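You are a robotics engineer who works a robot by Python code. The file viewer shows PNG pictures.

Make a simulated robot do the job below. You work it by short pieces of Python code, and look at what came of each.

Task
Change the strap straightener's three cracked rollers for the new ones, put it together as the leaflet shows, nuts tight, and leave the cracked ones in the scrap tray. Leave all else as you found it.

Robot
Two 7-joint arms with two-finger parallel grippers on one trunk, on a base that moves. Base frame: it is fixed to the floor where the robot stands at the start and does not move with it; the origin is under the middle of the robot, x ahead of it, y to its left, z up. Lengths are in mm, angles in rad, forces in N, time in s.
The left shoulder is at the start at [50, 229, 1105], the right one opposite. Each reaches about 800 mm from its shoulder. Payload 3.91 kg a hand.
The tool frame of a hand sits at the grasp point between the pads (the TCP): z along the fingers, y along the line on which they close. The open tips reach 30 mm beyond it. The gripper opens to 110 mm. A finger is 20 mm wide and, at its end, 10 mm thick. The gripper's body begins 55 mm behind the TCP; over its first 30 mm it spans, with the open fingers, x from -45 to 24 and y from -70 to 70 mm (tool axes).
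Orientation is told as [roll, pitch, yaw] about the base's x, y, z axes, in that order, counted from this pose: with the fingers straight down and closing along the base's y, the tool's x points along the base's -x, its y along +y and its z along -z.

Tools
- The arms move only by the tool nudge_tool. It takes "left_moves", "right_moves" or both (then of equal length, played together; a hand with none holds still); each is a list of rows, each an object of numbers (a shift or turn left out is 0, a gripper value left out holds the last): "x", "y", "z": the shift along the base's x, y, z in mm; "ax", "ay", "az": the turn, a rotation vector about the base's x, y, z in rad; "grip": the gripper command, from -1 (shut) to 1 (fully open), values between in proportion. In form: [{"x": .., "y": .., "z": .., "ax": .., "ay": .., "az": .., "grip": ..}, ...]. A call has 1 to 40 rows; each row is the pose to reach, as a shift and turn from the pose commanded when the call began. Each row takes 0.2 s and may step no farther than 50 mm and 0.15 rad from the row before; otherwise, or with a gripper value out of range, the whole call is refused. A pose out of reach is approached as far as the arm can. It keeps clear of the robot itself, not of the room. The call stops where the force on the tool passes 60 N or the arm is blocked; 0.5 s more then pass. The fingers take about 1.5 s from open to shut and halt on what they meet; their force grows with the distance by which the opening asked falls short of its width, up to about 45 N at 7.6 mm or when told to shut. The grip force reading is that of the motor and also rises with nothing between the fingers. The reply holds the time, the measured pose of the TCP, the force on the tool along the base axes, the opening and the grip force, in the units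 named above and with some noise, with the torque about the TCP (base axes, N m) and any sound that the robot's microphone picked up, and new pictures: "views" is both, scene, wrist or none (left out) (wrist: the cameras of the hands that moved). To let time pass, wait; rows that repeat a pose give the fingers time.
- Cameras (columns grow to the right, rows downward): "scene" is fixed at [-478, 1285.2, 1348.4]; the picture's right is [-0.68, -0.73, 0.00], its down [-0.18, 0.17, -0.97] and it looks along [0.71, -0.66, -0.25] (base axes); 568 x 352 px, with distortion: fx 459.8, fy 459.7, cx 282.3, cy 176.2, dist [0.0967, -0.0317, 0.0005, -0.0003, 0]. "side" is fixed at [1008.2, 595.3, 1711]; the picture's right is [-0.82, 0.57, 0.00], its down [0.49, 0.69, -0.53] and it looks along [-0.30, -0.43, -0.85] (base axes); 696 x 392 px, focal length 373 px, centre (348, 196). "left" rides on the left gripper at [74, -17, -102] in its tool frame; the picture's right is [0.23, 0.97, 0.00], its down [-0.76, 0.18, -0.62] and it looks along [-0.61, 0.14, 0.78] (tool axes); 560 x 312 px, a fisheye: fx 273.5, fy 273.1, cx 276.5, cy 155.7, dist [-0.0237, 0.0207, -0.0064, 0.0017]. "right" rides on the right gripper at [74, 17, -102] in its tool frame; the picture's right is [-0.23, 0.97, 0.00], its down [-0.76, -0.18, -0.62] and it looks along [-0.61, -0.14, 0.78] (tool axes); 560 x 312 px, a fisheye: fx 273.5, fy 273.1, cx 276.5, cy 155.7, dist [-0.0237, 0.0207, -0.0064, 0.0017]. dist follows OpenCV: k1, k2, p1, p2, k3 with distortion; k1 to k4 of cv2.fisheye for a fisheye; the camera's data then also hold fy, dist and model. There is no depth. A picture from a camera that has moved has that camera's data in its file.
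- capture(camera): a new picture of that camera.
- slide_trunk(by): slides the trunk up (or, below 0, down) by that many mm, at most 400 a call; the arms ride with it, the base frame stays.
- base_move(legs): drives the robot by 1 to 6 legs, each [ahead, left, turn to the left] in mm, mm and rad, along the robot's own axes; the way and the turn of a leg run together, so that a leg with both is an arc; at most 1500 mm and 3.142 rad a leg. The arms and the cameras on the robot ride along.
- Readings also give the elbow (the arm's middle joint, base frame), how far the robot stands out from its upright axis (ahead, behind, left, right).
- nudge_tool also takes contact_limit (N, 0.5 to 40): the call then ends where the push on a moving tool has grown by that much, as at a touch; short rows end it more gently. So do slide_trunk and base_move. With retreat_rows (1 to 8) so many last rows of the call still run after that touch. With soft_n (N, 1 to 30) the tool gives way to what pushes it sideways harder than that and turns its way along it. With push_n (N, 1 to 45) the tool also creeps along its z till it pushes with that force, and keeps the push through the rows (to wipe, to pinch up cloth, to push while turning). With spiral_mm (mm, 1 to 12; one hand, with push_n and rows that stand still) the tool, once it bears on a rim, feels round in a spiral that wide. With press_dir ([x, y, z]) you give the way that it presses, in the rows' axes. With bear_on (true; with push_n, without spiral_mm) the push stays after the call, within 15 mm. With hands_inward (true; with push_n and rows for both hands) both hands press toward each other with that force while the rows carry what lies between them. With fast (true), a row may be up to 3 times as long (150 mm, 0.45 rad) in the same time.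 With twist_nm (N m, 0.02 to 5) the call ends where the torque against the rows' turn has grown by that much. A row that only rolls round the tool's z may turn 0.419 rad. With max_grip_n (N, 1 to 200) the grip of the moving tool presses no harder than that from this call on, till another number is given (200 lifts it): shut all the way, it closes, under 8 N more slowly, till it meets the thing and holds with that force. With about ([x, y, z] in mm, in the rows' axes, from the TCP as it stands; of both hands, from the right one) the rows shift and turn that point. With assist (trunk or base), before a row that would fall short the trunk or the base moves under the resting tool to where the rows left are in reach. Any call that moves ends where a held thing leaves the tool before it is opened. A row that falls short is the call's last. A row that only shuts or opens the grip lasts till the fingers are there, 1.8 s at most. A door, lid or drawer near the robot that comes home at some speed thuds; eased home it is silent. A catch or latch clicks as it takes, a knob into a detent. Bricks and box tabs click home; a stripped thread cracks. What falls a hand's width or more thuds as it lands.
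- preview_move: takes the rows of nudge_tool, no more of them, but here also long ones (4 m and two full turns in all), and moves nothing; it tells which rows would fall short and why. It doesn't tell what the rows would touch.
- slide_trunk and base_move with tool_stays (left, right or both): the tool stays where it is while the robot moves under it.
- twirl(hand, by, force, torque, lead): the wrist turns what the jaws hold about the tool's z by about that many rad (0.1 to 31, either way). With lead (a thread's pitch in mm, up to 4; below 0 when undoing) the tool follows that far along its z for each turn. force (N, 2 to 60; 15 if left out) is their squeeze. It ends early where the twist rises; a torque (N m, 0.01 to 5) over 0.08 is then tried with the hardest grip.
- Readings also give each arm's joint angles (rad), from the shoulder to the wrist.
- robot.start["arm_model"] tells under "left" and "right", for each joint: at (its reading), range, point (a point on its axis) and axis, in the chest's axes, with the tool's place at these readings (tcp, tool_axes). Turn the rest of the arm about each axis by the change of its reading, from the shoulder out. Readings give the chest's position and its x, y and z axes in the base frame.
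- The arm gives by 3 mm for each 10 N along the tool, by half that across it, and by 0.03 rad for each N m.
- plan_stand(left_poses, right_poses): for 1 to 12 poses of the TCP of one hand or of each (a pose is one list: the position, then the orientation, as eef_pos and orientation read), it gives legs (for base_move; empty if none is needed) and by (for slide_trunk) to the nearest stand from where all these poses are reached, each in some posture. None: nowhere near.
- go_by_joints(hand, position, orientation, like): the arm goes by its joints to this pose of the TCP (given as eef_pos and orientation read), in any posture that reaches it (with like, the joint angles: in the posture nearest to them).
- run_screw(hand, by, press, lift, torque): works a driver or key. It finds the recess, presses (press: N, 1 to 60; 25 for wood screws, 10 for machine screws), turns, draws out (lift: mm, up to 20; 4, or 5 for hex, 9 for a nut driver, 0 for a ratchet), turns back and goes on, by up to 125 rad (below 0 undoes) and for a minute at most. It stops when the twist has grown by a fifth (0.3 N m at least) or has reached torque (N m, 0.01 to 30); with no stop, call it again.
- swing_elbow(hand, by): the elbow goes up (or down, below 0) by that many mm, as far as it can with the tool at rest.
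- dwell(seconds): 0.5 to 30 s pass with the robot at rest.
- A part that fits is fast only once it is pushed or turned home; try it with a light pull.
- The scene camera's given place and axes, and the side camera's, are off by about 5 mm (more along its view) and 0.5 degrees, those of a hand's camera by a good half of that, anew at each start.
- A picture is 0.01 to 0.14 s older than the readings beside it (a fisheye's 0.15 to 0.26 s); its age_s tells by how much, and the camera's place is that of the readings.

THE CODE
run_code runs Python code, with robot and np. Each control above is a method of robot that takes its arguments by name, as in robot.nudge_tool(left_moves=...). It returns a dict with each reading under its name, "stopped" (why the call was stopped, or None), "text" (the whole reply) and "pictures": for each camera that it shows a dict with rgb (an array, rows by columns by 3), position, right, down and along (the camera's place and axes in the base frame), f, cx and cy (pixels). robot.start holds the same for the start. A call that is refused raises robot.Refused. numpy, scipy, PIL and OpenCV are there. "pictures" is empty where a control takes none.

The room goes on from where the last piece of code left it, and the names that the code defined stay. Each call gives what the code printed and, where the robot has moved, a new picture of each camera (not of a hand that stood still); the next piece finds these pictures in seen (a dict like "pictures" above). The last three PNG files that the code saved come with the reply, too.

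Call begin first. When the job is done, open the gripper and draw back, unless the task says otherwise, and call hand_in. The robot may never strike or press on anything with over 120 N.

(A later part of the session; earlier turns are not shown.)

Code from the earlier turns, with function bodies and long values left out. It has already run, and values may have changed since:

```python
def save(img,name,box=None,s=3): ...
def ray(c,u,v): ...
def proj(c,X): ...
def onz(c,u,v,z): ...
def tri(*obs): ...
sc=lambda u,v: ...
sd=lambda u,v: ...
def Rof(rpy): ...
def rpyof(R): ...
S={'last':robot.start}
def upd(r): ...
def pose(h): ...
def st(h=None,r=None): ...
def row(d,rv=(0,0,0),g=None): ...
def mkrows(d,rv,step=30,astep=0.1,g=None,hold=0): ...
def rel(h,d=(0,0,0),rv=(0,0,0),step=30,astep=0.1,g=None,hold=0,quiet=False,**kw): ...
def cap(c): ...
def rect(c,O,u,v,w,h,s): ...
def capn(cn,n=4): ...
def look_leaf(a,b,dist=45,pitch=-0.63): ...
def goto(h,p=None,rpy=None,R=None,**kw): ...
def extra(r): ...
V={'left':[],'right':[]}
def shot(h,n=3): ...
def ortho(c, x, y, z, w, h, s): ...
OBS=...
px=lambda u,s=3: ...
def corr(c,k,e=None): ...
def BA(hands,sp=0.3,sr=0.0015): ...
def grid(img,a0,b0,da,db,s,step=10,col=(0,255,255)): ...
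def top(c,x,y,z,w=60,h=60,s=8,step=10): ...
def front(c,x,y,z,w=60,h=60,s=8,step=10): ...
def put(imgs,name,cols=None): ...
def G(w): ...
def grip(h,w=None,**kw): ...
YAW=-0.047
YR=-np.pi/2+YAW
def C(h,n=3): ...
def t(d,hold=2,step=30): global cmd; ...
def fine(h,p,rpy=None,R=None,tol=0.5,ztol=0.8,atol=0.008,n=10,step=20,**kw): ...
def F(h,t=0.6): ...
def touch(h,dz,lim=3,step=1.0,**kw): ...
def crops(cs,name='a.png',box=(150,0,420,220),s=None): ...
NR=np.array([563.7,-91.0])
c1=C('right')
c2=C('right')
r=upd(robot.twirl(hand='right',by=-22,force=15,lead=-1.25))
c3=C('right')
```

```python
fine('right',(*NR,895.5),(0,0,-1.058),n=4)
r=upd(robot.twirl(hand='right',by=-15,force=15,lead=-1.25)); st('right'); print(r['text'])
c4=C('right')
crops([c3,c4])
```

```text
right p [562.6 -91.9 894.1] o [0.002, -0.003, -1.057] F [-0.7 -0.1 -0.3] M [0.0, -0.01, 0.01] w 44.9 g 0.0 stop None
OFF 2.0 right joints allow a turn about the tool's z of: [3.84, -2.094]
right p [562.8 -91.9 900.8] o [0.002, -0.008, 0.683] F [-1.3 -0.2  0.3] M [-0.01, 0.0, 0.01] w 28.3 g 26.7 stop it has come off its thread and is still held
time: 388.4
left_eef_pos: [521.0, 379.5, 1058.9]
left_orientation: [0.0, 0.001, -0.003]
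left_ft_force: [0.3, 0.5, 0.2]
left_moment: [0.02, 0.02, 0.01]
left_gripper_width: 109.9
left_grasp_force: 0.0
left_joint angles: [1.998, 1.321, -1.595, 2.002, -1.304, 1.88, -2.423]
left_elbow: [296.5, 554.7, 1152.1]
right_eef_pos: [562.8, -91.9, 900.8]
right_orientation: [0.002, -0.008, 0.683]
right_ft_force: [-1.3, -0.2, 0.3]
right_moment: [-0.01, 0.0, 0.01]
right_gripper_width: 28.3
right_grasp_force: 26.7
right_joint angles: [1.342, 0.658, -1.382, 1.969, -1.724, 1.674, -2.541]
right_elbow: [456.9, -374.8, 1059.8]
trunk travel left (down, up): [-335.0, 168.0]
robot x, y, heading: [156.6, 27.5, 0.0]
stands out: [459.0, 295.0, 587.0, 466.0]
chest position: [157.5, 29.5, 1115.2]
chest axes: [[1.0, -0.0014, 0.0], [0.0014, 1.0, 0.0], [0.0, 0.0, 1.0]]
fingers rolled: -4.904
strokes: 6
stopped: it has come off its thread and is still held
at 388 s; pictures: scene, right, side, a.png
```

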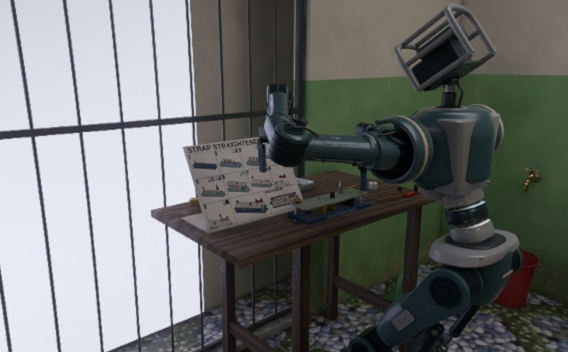

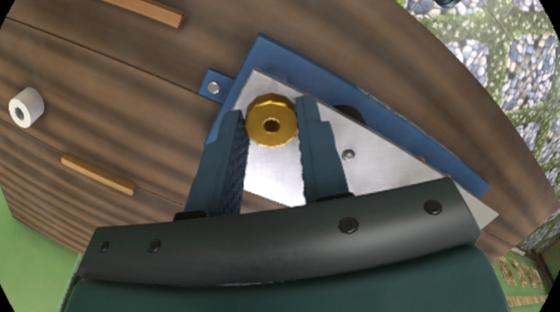

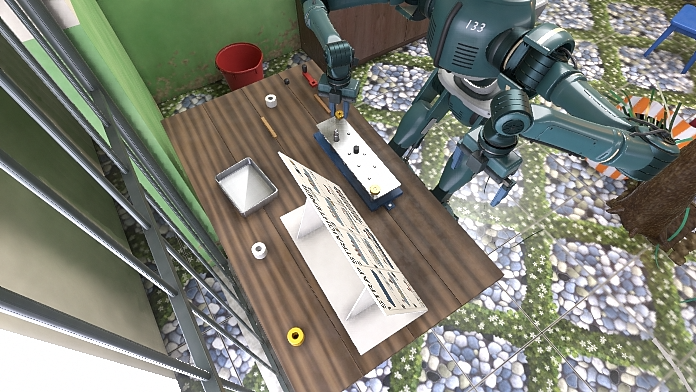

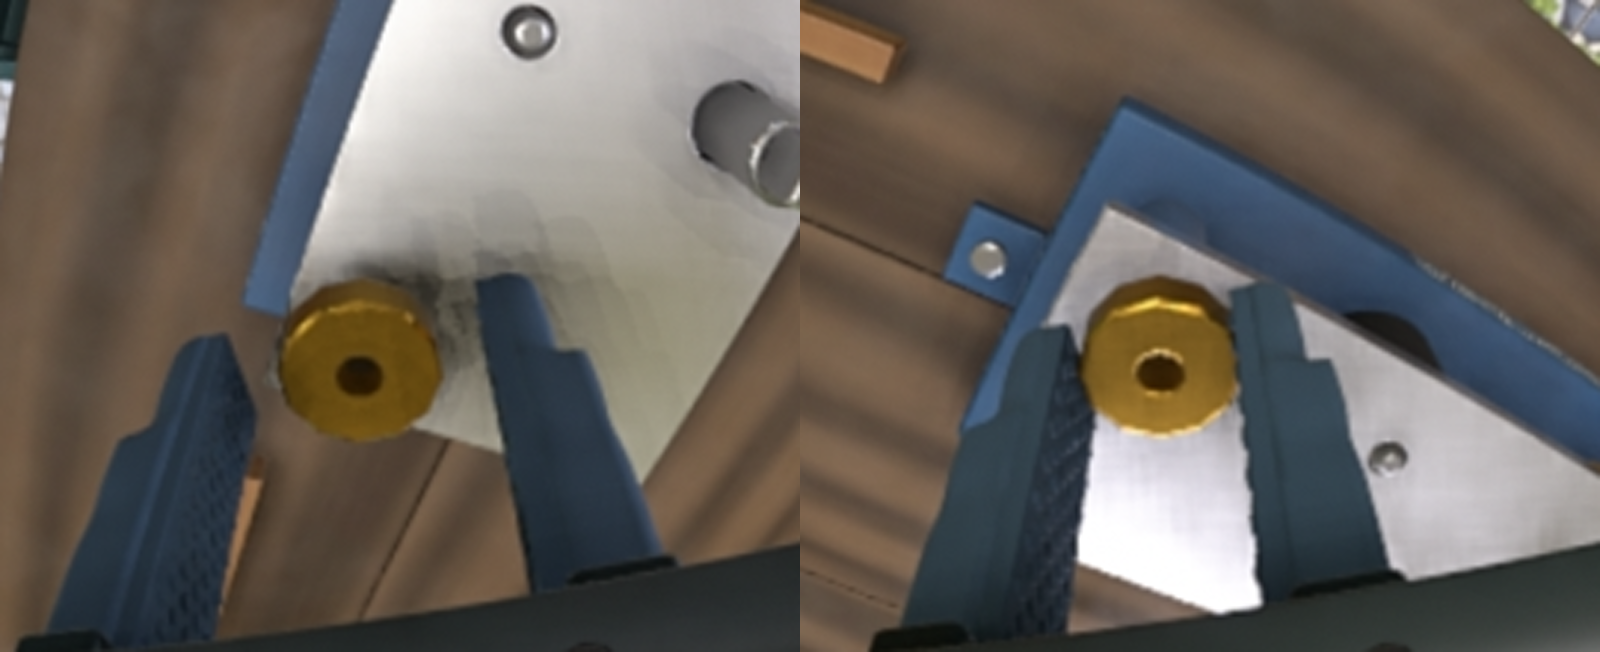

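```python
r=rel('right',(0,0,15),step=1.5,contact_limit=6); F('right')
rel('right',(0,0,50),step=15)
c1=C('right')
goto('right',(715,-70,960),(0,0,YR))
fine('right',(715,-70,848),(0,0,YR),n=3)
touch('right',22,2.5); F('right')
NUTRPARK=pose('right')
c2=C('right')
grip('right',45)
rel('right',(0,0,50),step=15)
c3=C('right')
rel('right',(0,0,80),step=25)
crops([c1,c2,c3])
```

```text
right p [563.1 -91.5 917. ] o [0.002, -0.008, 0.683] F [-0.6  0.1 -0.1] M [0.0, 0.02, -0.01] w 28.2 g 44.1 stop None
right mean F [-0.17 -0.42 -0.44] M [-0.05, 0.02, 0.01] p [563.2, -91.5, 916.9]
right p [563.  -93.7 965.6] o [0.002, -0.009, 0.683] F [-0.1  0.4 -0.1] M [0.01, 0.01, -0.04] w 28.2 g 44.6 stop None
right p [715.6 -68.  959.7] o [-0.002, -0.001, -1.614] F [-0.1  0.2 -0.8] M [0.01, -0.02, 0.02] w 28.2 g 44.4 stop None
right p [715.1 -70.3 847.4] o [0.0, 0.006, -1.62] F [-1.3  0.2  0.4] M [0.02, -0.04, -0.02] w 28.2 g 43.8 stop None
right p [715.4 -69.1 837.4] o [0.0, 0.006, -1.62] F [ 0.3 -0.6  0.1] M [0.0, 0.0, -0.03] w 28.2 g 43.8 stop stopped in row 15 (right hand): the force on the tool changed by as much as was asked; the commanded pose now lies on the row's line, as far along as the tool got
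right mean F [0.14 0.04 0.26] M [0.01, 0.01, -0.02] p [715.4, -69.1, 837.4]
right p [715.4 -69.2 837.3] o [0.0, 0.006, -1.62] F [ 0.  -0.1  0.2] M [-0.03, -0.02, -0.01] w 45.3 g 0.1 stop None
right p [715.8 -69.7 885.5] o [0.0, 0.006, -1.62] F [-0.1  0.5  0.5] M [0.01, 0.05, 0.01] w 45.3 g 0.0 stop None
right p [715.7 -68.4 965.4] o [0.0, 0.006, -1.62] F [-0.1 -0.2  0.7] M [0.0, -0.02, -0.02] w 45.3 g 0.0 stop None
at 408 s; pictures: scene, right, side, a.png
```

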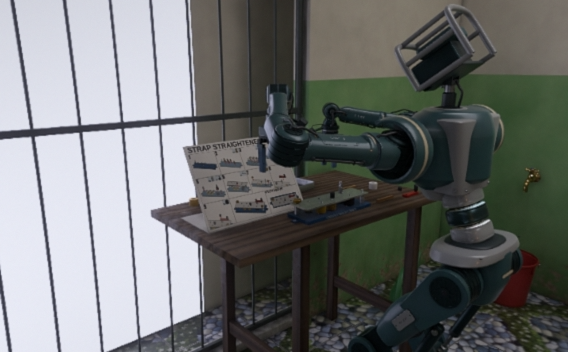

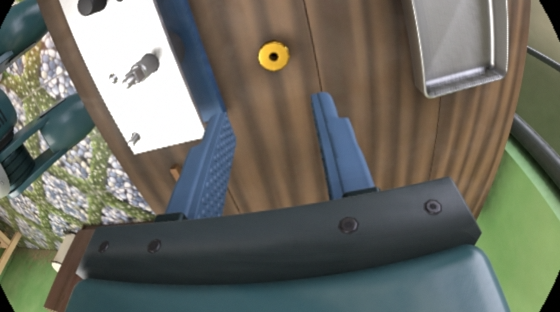

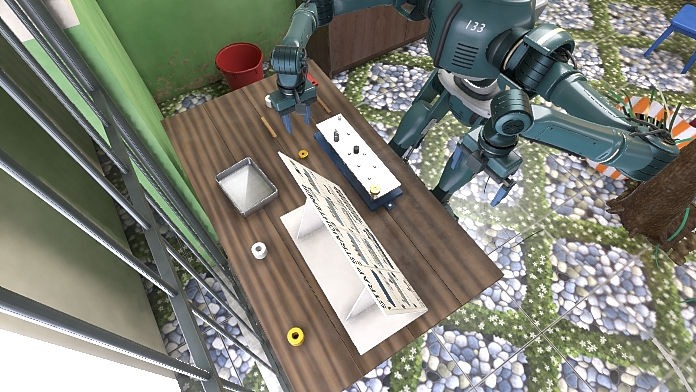

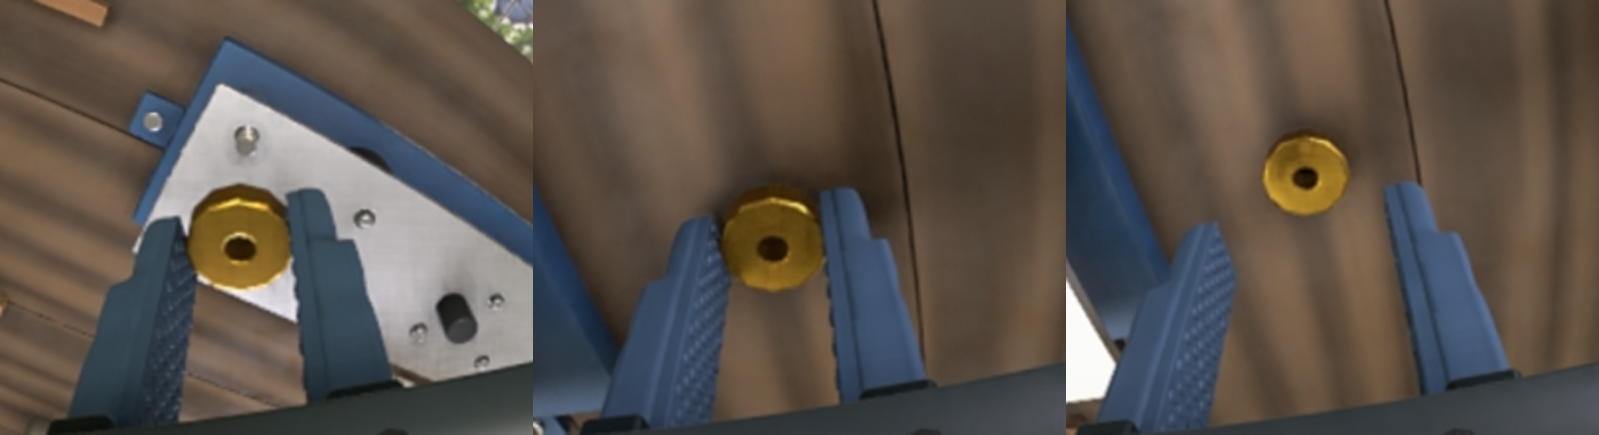

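```python
goto('right',(600,-300,1000))
goto('left',(600,200,1000),(0,0,0),g=1)
goto('left',(605,130,960),(0,0,0),hold=3); V['left'].append(shot('left'))
goto('left',(610,170,950),(0,0,1.57),hold=3); V['left'].append(shot('left'))
goto('left',(600,130,950),(0,0,3.1),hold=3); V['left'].append(shot('left'))
for n,c in zip('abc',V['left']): save(c,n+'.png',s=3)
print(extra(S['last']))
```

```text
right p [ 601.2 -301.2 1002.2] o [0.003, 0.007, -1.62] F [ 0.   0.1 -0.3] M [0.01, 0.01, -0.01] w 45.3 g 0.0 stop None
left p [ 599.6  202.3 1002.6] o [0.004, 0.005, -0.003] F [0.6 1.  0.7] M [0.03, -0.03, -0.01] w 109.9 g 0.0 stop None
left p [604.1 132.3 957.3] o [-0.003, -0.003, 0.004] F [-0.5 -0.2 -0.7] M [0.02, 0.0, 0.05] w 109.9 g 0.1 stop None
left p [611.6 166.7 951.4] o [-0.001, 0.0, 1.564] F [ 0.1 -1.6 -0.2] M [-0.02, -0.01, 0.02] w 109.9 g 0.1 stop None
left p [600.  128.8 950.2] o [-0.003, -0.002, 3.1] F [-0.4  0.8 -0.1] M [0.0, -0.01, 0.03] w 109.9 g 0.1 stop None
left joints allow a turn about the tool's z of: [4.189, -2.094]
at 421 s; pictures: scene, right, left, side, a.png, b.png, c.png
```

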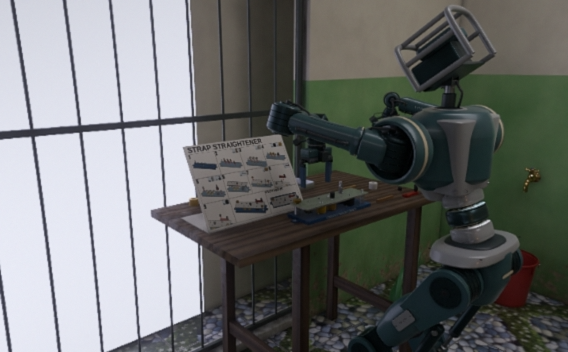

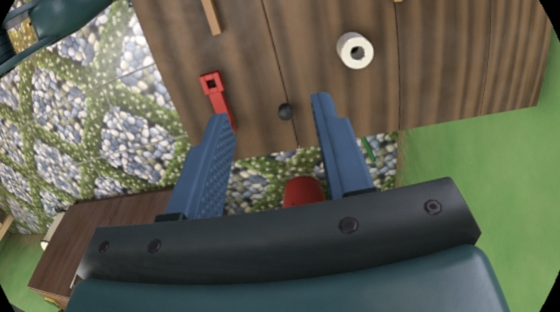

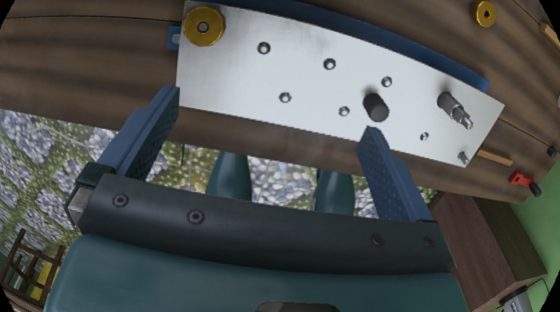

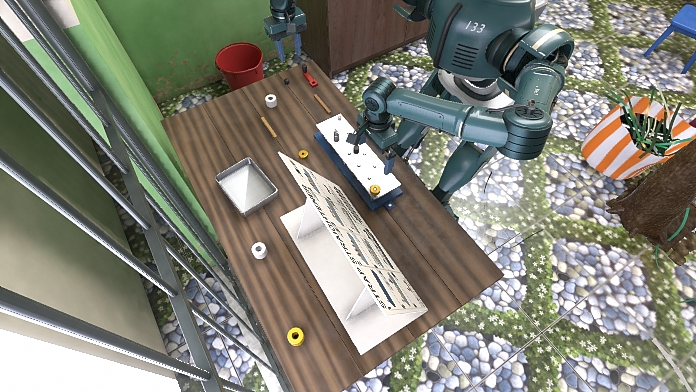

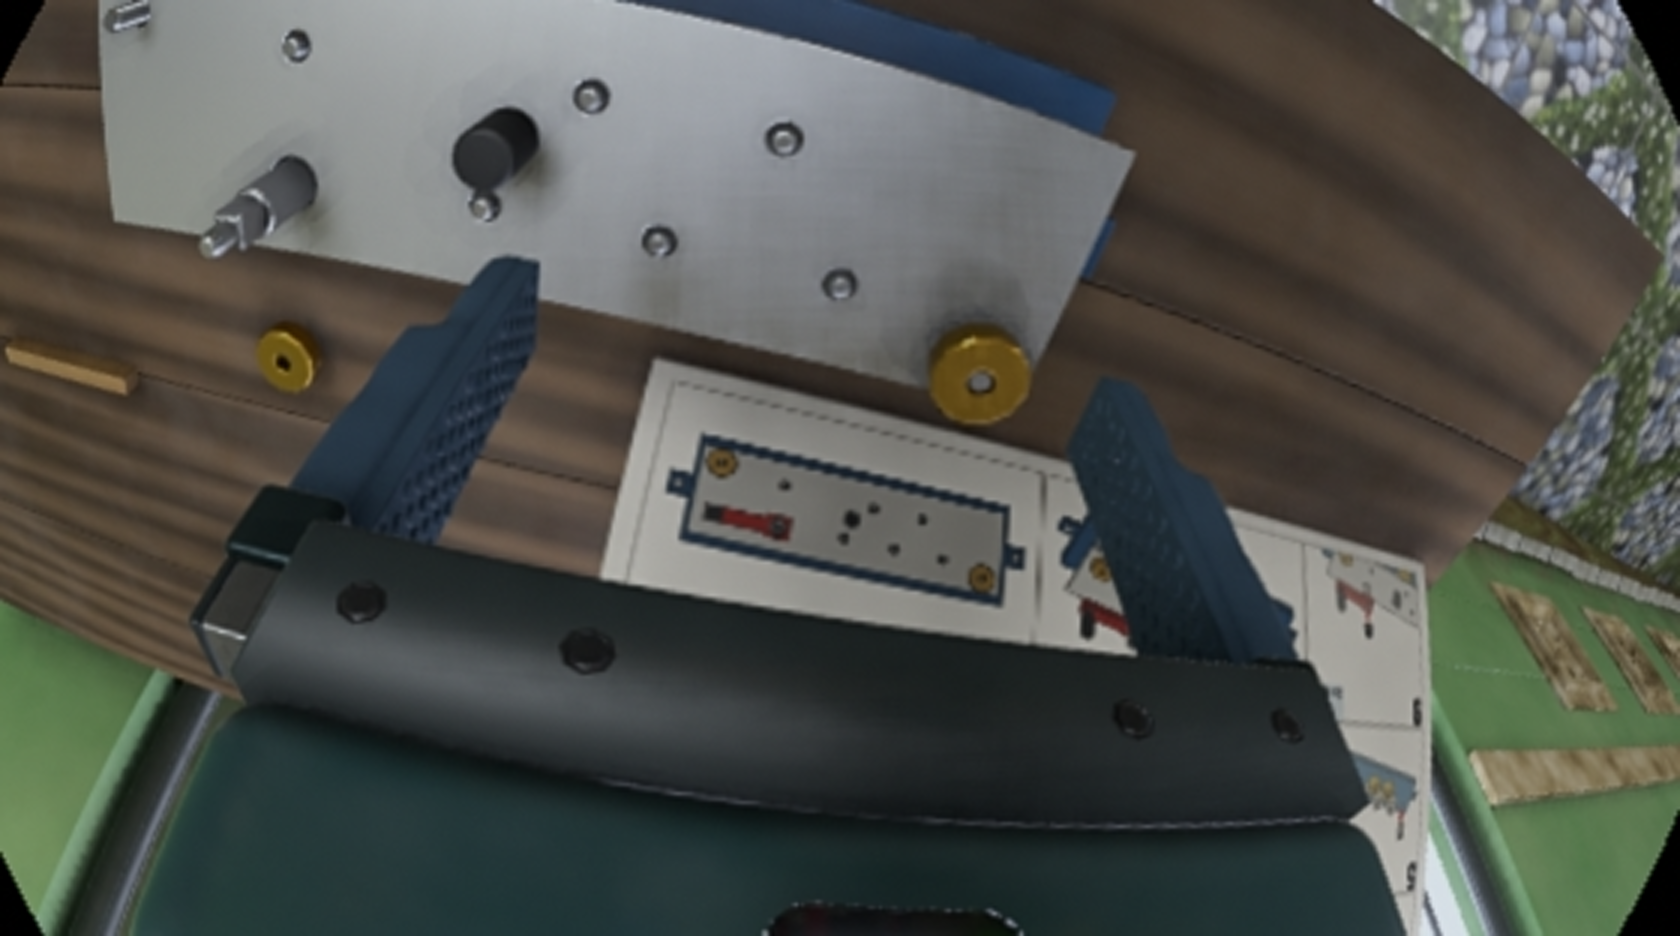

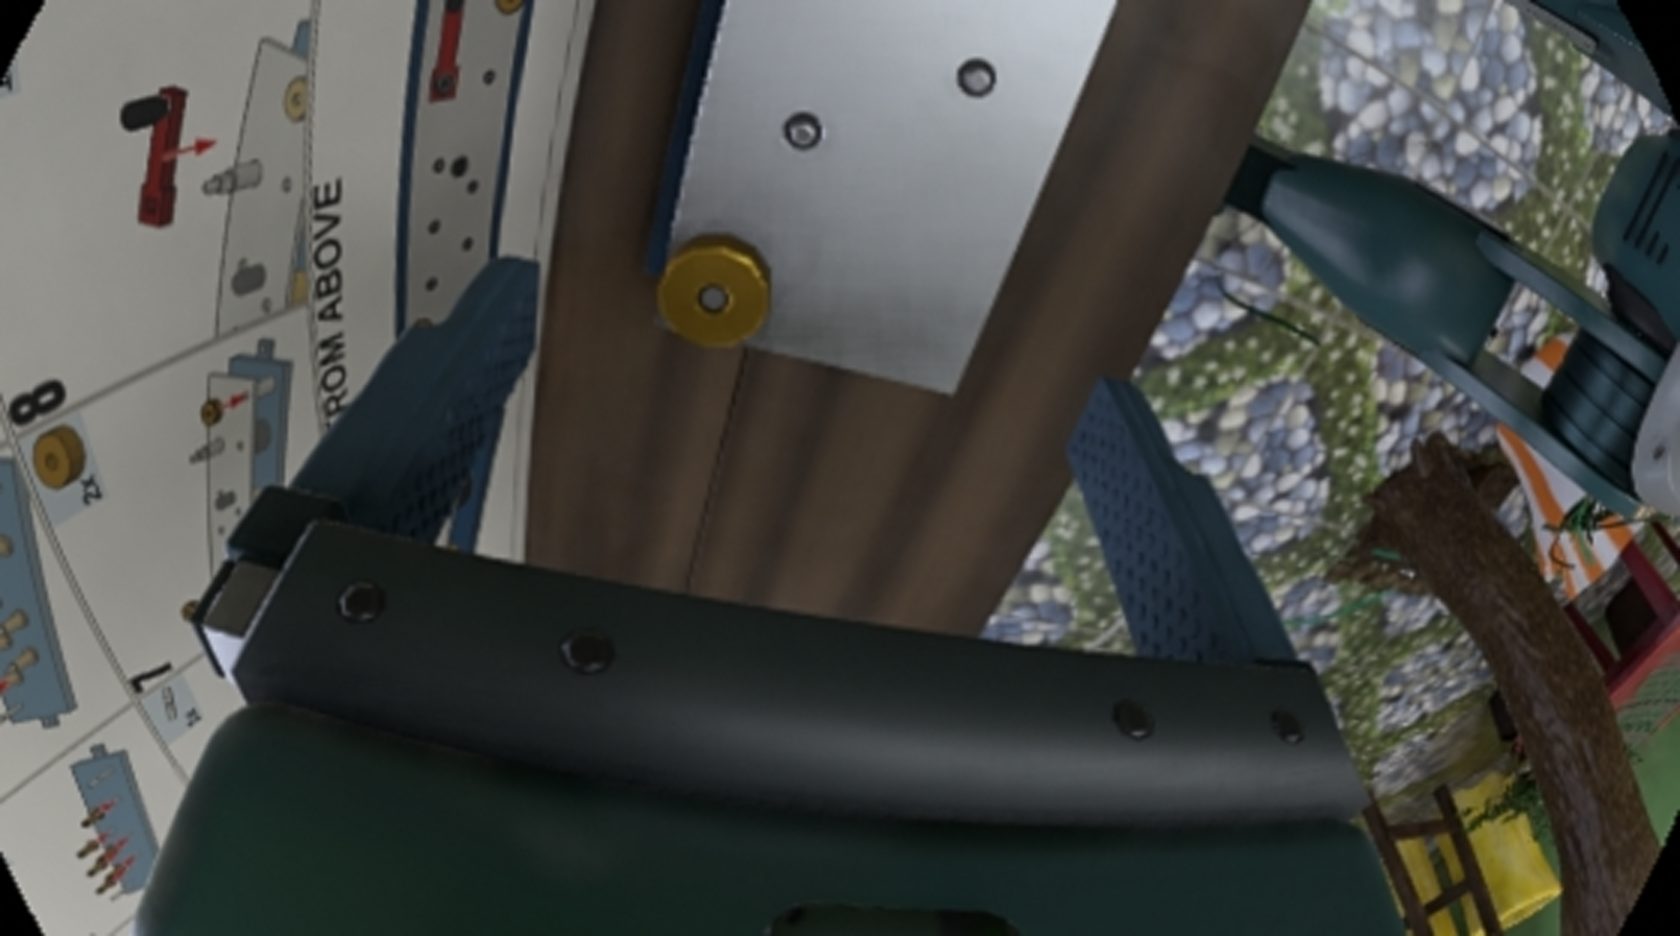

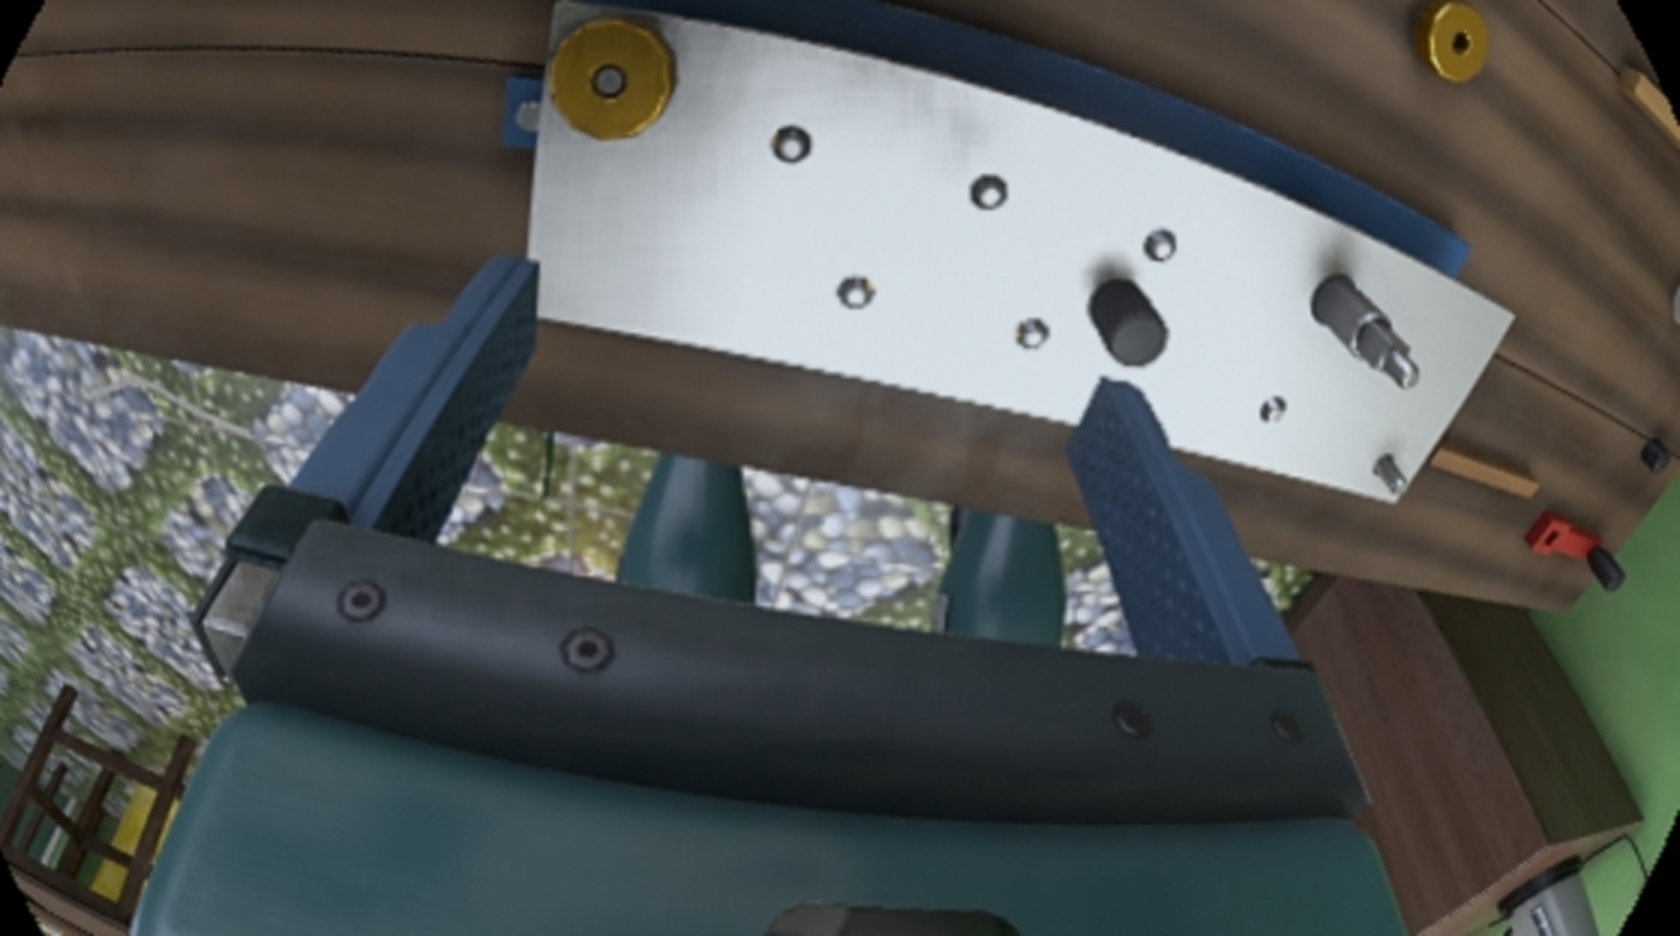

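```python
OBS['left']=[dict(K=(296,45),Y2=(591,96),Y1=(784,139),W3=(484,206),W2=(659,241),W1=(840,285),NL=(981,381),FL=(1136,152),BR=(113,220),knob=(482,159)),
dict(W1=(802,131),Y1=(976,77),NL=(713,298),FL=(953,395)),
dict(NL=(609,80),W1=(791,144),W2=(988,191),W3=(1159,245),Y1=(856,292),Y2=(1032,333),K=(1273,409),BR=(1515,316),FR=(1394,503),knob=(1138,339))]
KC,PT,E=BA(['right','left'])
NL=PT['NL'][:2]
goto('left',(*NL,930),(0,0,3.1),g=G(50))
fine('left',(*NL,912),(0,0,3.1),n=3); c1=C('left',4)
goto('left',(*NL,912),(0,0,1.5))
fine('left',(*NL,912),(0,0,0),n=3); c2=C('left',4); print(extra(S['last']))
put([top(c,*NL,868,44,44,16,5) for c in (c1,c2)],'a.png')
```

```text
rms px 0.286739073425367
right [ 3.48 -2.23 -0.02] [-0.58 -5.08 -3.56] sd [0.29 0.58 0.53] [2.11 1.59 1.32]
left [ 1.   -0.01 -6.04] [ 6.63  7.89 -0.46] sd [0.39 0.75 0.6 ] [3.16 1.88 1.75]
[[-0.12  0.29 -0.1   0.37  0.69  0.87]
 [ 0.16  0.16  0.14 -0.83 -0.78  1.05]
 [-0.2   0.37  0.    2.82  1.73  3.44]
 [-0.29 -0.04  0.34 -1.95  1.32 -0.68]
 [-0.05  0.18 -0.28 -0.3  -0.36 -1.04]
 [-0.03 -0.79 -0.3  -3.44 -0.16 -0.6 ]
 [ 0.46  0.26 -0.2   1.2  -0.66 -0.89]
 [-0.55 -0.79  0.36  0.78 -0.47 -1.64]
 [ 0.42  0.18  0.14  1.41 -2.47 -0.6 ]
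 [-0.15 -0.13 -0.01 -0.7   0.71  0.62]
 [ 0.35  0.31 -0.09  1.74 -2.34  0.31]]
BL [652.09 203.01 857.23] [0.39 1.3  1.58]
BR [ 637.25 -115.21  854.46] [0.38 0.7  0.79]
FL [562.38 208.57 855.05] [0.34 0.51 0.72]
FR [ 548.42 -109.61  854.46] [0.38 0.44 0.49]
K [575.48 -26.24 855.  ] [0.23 0.21 0.47]
NL [636.12 186.1  868.56] [0.28 0.36 0.59]
NR [563.76 -90.22 869.39] [0.32 0.35 0.46]
W1 [622.9  141.15 855.63] [0.23 0.26 0.56]
W2 [620.53  89.54 855.42] [0.2  0.2  0.53]
W3 [618.3   37.76 855.37] [0.19 0.18 0.55]
Y1 [584.77 116.94 855.4 ] [0.21 0.22 0.54]
Y2 [582.44  65.31 855.27] [0.19 0.18 0.51]
knob [596.97  43.58 874.76] [0.18 0.16 0.5 ]
left p [636.4 186.2 930.3] o [0.004, 0.002, 3.106] F [-0.6 -0.1  0.1] M [0.01, 0.02, -0.03] w 49.9 g 0.1 stop None
left p [635.8 186.6 912.4] o [-0.003, -0.006, 3.107] F [ 0.  -0.2  0.2] M [-0.02, 0.01, 0.01] w 49.9 g 0.0 stop None
left p [635.4 184.6 911.1] o [-0.003, 0.003, 1.491] F [ 0.1 -0.1 -0.3] M [0.01, 0.02, 0.02] w 49.9 g 0.0 stop None
left p [636.5 185.7 911. ] o [0.003, 0.003, 0.003] F [-0.2  0.3  0.7] M [-0.01, 0.05, -0.03] w 49.9 g 0.0 stop None
left joints allow a turn about the tool's z of: [0.873, -5.061]
at 432 s; pictures: scene, left, side, a.png
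```

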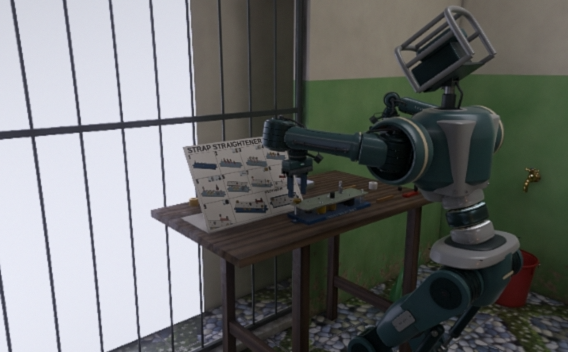

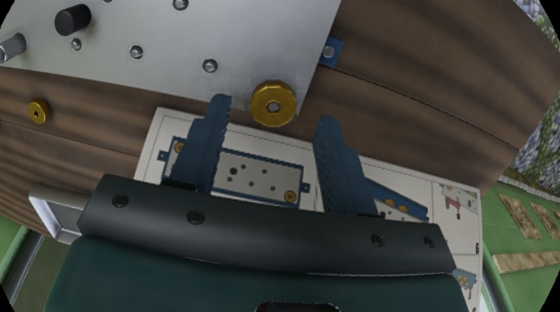

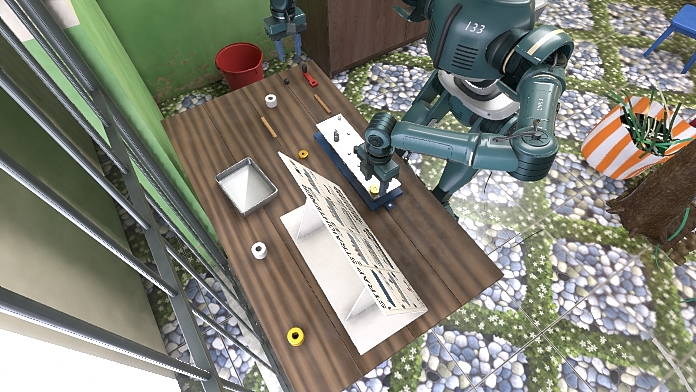

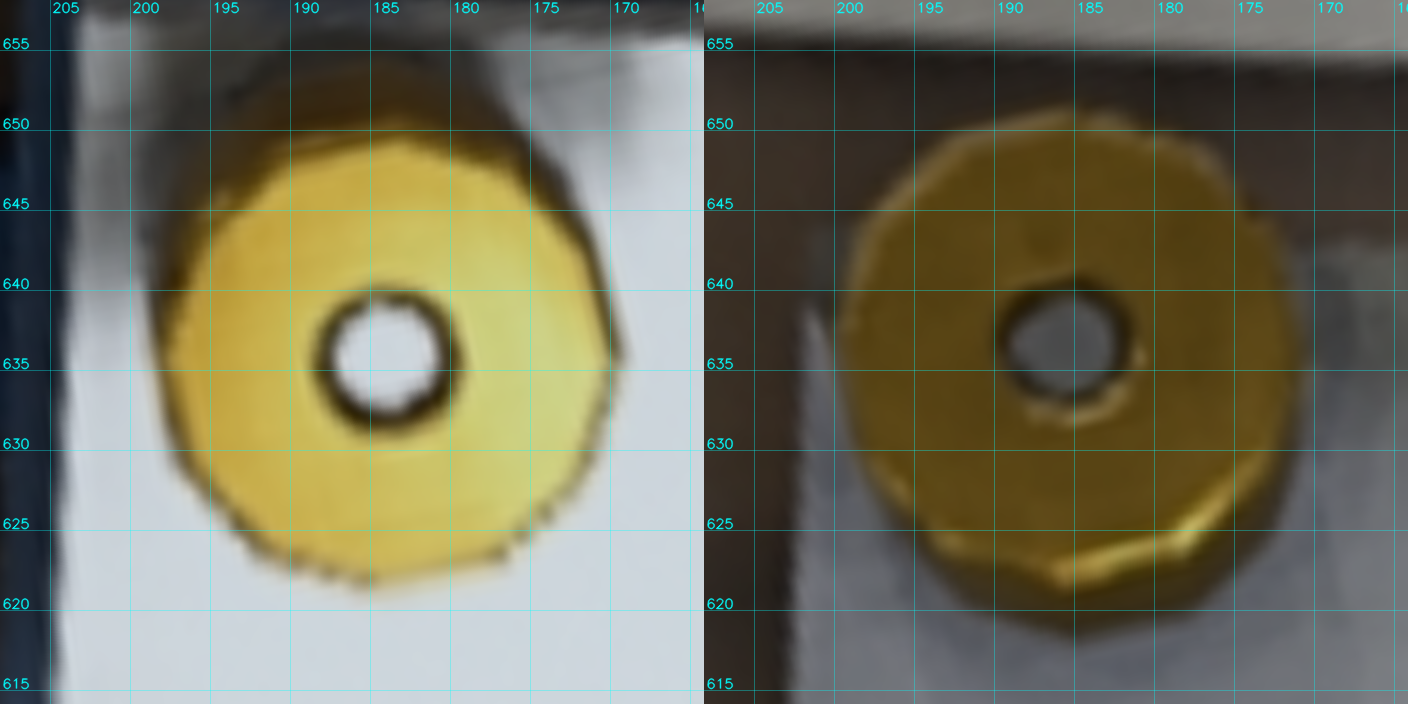

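```python
NL=np.array([636.2,184.8])
fine('left',(*NL,900),(0,0,-0.309),n=3)
fine('left',(*NL,888),(0,0,-0.309),contact_limit=6)
grip('left',None,max_grip_n=200); F('left')
c1=C('left')
r=rel('left',rv=(0,0,0.5),astep=0.05,twist_nm=1.2); print(extra(r)); f=F('left')
ps=[]
if not r['stopped']:
  for i in range(4):
    if np.linalg.norm(f[:2])>3: rel('left',np.clip(f*np.array([.2,.2,0]),-1.5,1.5),hold=1,quiet=True)
    r=rel('left',rv=(0,0,1.15),astep=0.15,twist_nm=0.8,quiet=True); f=F('left'); ps.append(pose('left')[0])
print(np.mean(ps,0),extra(S['last']))
c2=C('left')
crops([c1,c2])
```

```text
left p [635.9 186.5 899.7] o [-0.001, -0.004, -0.312] F [-0.6  0.1 -0.5] M [-0.05, 0.0, 0.0] w 49.9 g 0.0 stop None
OFF 1.8 left joints allow a turn about the tool's z of: [0.524, -5.411]
left p [636.1 185.1 887.7] o [-0.002, -0.006, -0.313] F [ 0.2 -0.6  0.1] M [0.02, 0.02, 0.0] w 49.9 g 0.2 stop None
left p [635.3 186.  886.7] o [-0.001, -0.006, -0.313] F [0.3 1.1 0.3] M [0.04, -0.02, 0.01] w 28.2 g 45.0 stop None
left mean F [ 0.43  1.96 -0.24] M [0.08, -0.04, 0.02] p [635.3, 186.0, 886.7]
left p [635.4 186.2 886.8] o [0.002, -0.002, 0.19] F [-4.   4.1  1.8] M [-0.02, -0.01, -0.08] w 28.2 g 44.2 stop None
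left joints allow a turn about the tool's z of: [1.047, -4.887]
left mean F [-4.3   4.67  0.85] M [0.01, -0.03, -0.04] p [635.4, 186.2, 886.8]
left mean F [1.78 2.53 0.79] M [0.02, -0.01, -0.02] p [635.2, 186.7, 888.4]
left mean F [-3.49 -0.23  0.04] M [0.06, 0.02, -0.02] p [634.7, 186.5, 888.6]
left mean F [ 0.12 -0.3   0.  ] M [0.02, 0.02, 0.01] p [635.0, 185.9, 888.7]
left mean F [ 1.94 -2.45 -0.05] M [0.01, 0.08, -0.03] p [635.5, 185.6, 888.9]
[635.1  186.18 888.65]
at 454 s; pictures: scene, left, side, a.png
```

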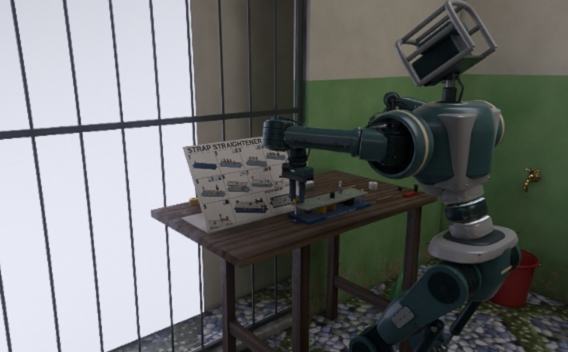

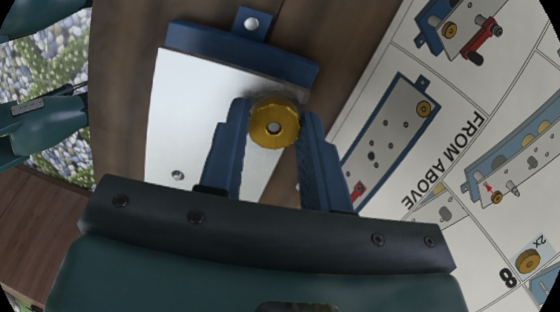

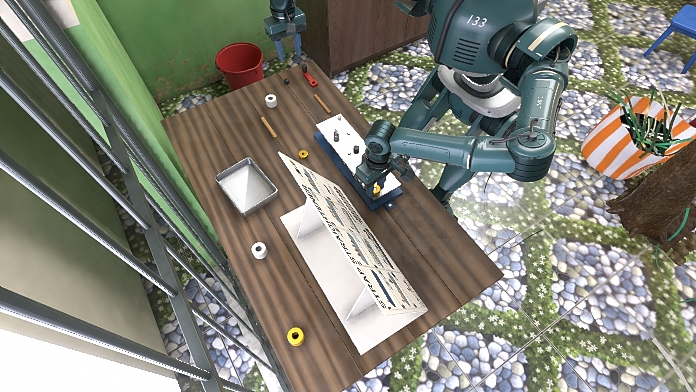

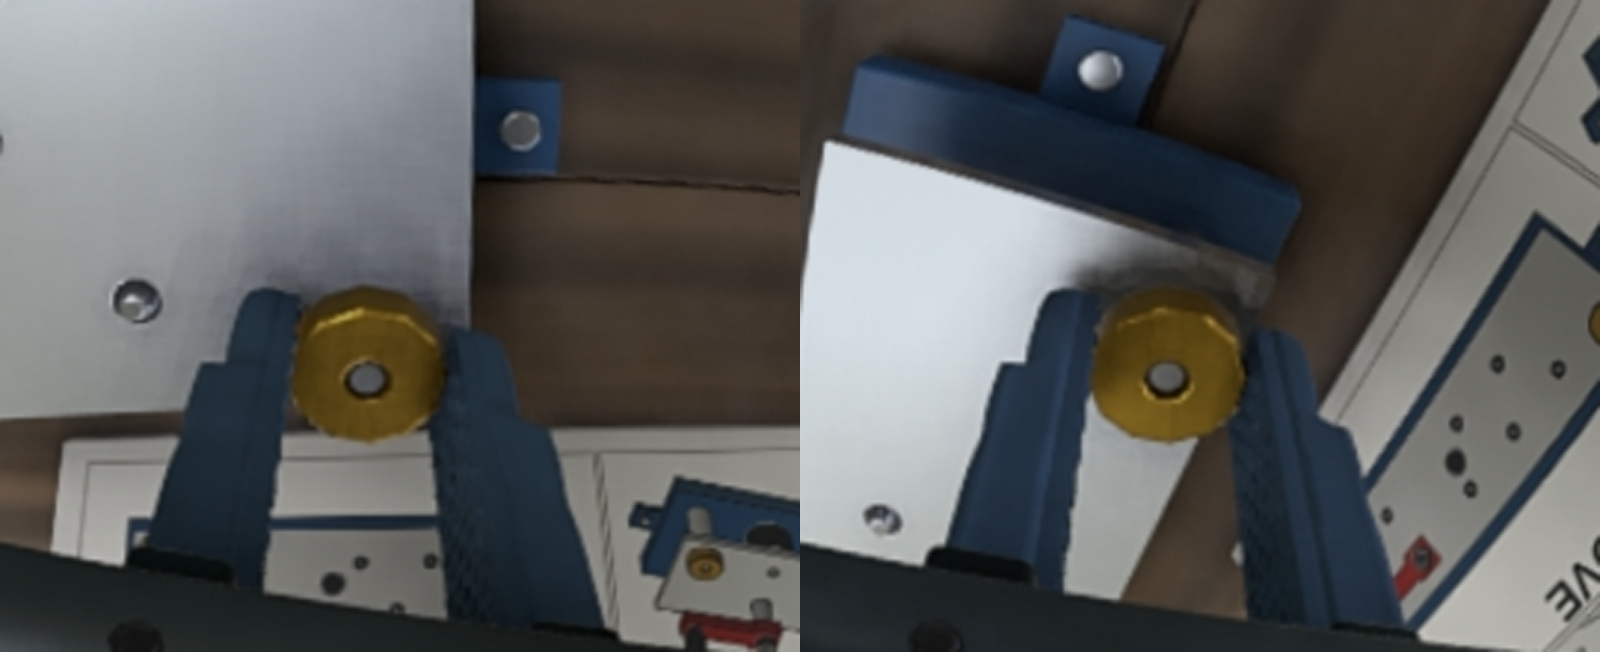

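```python
NL=np.array([635.2,186.1])
grip('left',38)
y0=S['last']['left_orientation'][2]
rel('left',rv=(0,0,-np.pi),astep=0.15,quiet=True)
fine('left',(*NL,888),(0,0,y0-np.pi),n=4)
tot=5.1
for i in range(4):
    r=upd(robot.twirl(hand='left',by=-15,force=15,lead=-1.25)); st('left'); print(extra(r),r['time'])
    if r['stopped']: break
    if i==0: c1=C('left')
    if abs(r['left_orientation'][0])+abs(r['left_orientation'][1])>0.015: fine('left',(*NL,None),(0,0,r['left_orientation'][2]),n=2)
c2=C('left')
crops([c1,c2])
```

```text
left p [634.7 186.4 888.8] o [0.002, -0.003, -1.488] F [ 0.1 -1.1  0.9] M [0.02, 0.01, -0.03] w 37.9 g 0.1 stop None
left p [634.1 186.4 887.4] o [0.006, 0.005, 1.656] F [-0.7  0.6  0. ] M [0.01, -0.02, 0.02] w 37.9 g 0.1 stop None
left p [635.6 185.6 891. ] o [0.006, -0.004, -2.188] F [ 0.  -0.1 -1. ] M [0.01, 0.03, -0.03] w 44.8 g 0.1 stop None
fingers rolled: -14.992 | strokes: 6 523.2
left p [636.4 188.  897.8] o [0.008, -0.006, -1.488] F [ 0.6  0.  -1. ] M [0.01, 0.03, 0.01] w 28.9 g 13.4 stop it has come off its thread and is still held
fingers rolled: -6.981 | strokes: 3 | stopped: it has come off its thread and is still held 553.5
at 554 s; pictures: scene, left, side, a.png
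```

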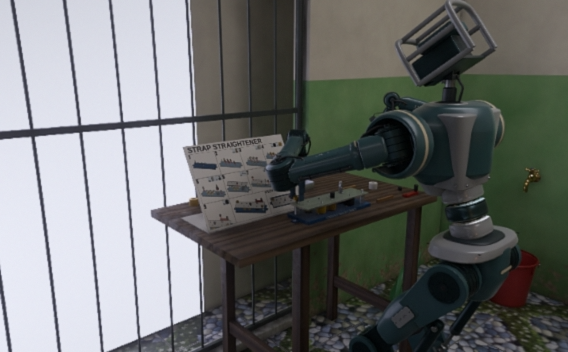

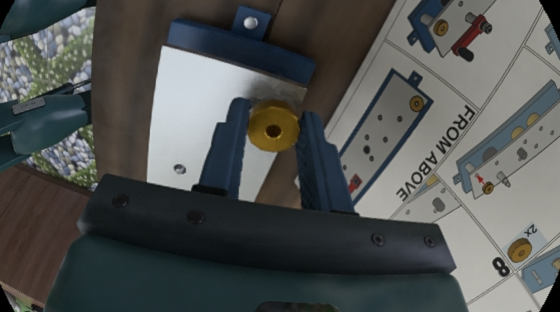

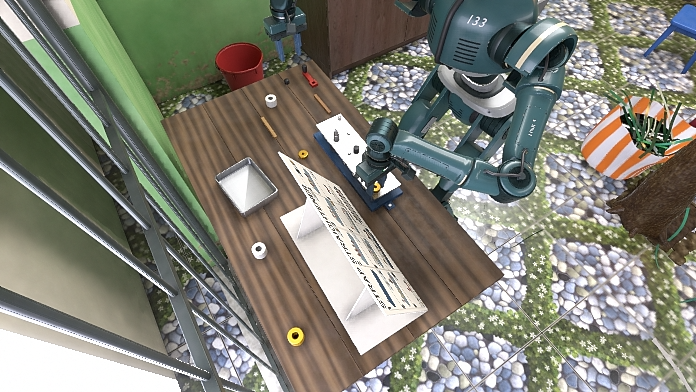

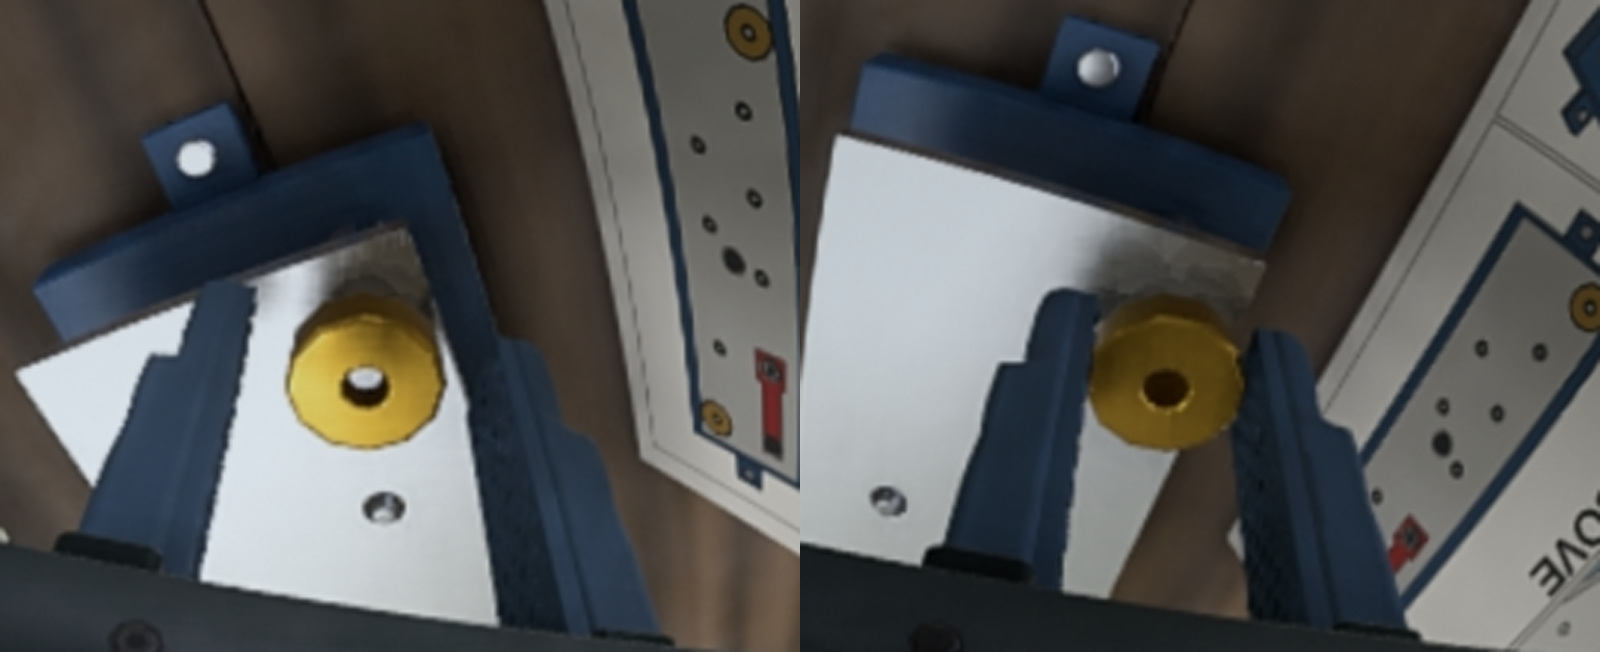

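```python
print(S['last']['left_elbow'],S['last']['left_joint angles'])
r=rel('left',(0,0,15),step=1.5,contact_limit=6); F('left')
rel('left',(0,0,50),step=15)
c1=C('left')
r=upd(robot.swing_elbow(hand='left',by=120)); print(r['left_elbow'],extra(r))
goto('left',(600,300,960),(0,0,3.1))
goto('left',(600,330,940),(0,0,np.pi/2+YAW))
print(S['last']['left_elbow'],S['last']['left_joint angles'])
fine('left',(600,330,848),(0,0,np.pi/2+YAW),n=3)
touch('left',22,2.5); F('left')
NUTLPARK=pose('left')
c2=C('left')
grip('left',45)
rel('left',(0,0,50),step=15)
c3=C('left')
rel('left',(0,0,100),step=25)
crops([c1,c2,c3])
```

```text
[450.8, 421.8, 1034.1] [1.173, 0.614, -1.161, 1.689, -1.88, 1.763, 2.63]
left p [635.1 187.7 912.4] o [0.008, -0.006, -1.488] F [ 0.8 -0.1 -0.3] M [-0.01, 0.01, -0.01] w 28.1 g 43.5 stop None
left mean F [-0.32  0.54 -0.4 ] M [-0.01, 0.0, 0.0] p [635.1, 187.6, 912.3]
left p [635.3 186.4 960.9] o [0.006, -0.006, -1.489] F [0.7 0.5 0. ] M [0.02, 0.03, 0.01] w 28.1 g 43.1 stop None
[465.6, 433.7, 1106.2] 
left p [601.4 299.8 961.2] o [0.002, -0.001, 3.099] F [-0.2  0.4 -0.4] M [-0.02, -0.03, 0.01] w 28.1 g 43.0 stop None
left p [598.5 331.1 939.8] o [-0.001, 0.001, 1.527] F [ 0.1  0.6 -1. ] M [-0.02, -0.01, -0.01] w 28.1 g 42.8 stop None
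[368.9, 521.9, 1101.5] [1.381, 1.08, -1.323, 1.855, -1.634, 1.67, -0.852]
left p [599.4 330.2 848.8] o [0.0, 0.002, 1.521] F [-1.2 -0.2 -0.1] M [-0.02, 0.0, 0.02] w 28.1 g 42.8 stop None
left p [599.  331.  832.7] o [0.002, 0.002, 1.521] F [0.  0.5 1.4] M [0.0, 0.02, -0.02] w 28.1 g 43.1 stop stopped in row 19 (left hand): the force on the tool changed by as much as was asked; the commanded pose now lies on the row's line, as far along as the tool got
left mean F [-0.05  0.17  0.01] M [0.04, 0.01, 0.02] p [599.0, 331.0, 832.7]
left p [599.  331.  832.7] o [0.002, 0.002, 1.521] F [0.4 0.1 0. ] M [0.0, 0.01, -0.02] w 45.0 g 0.1 stop None
left p [599.3 331.7 881.6] o [0.002, 0.002, 1.521] F [ 0.5  0.2 -0.4] M [-0.02, 0.03, 0.02] w 45.0 g 0.0 stop None
left p [598.8 330.  982.2] o [0.0, 0.002, 1.521] F [-0.6  0.6 -0.3] M [0.02, -0.02, -0.06] w 45.0 g 0.1 stop None
at 577 s; pictures: scene, left, side, a.png
```

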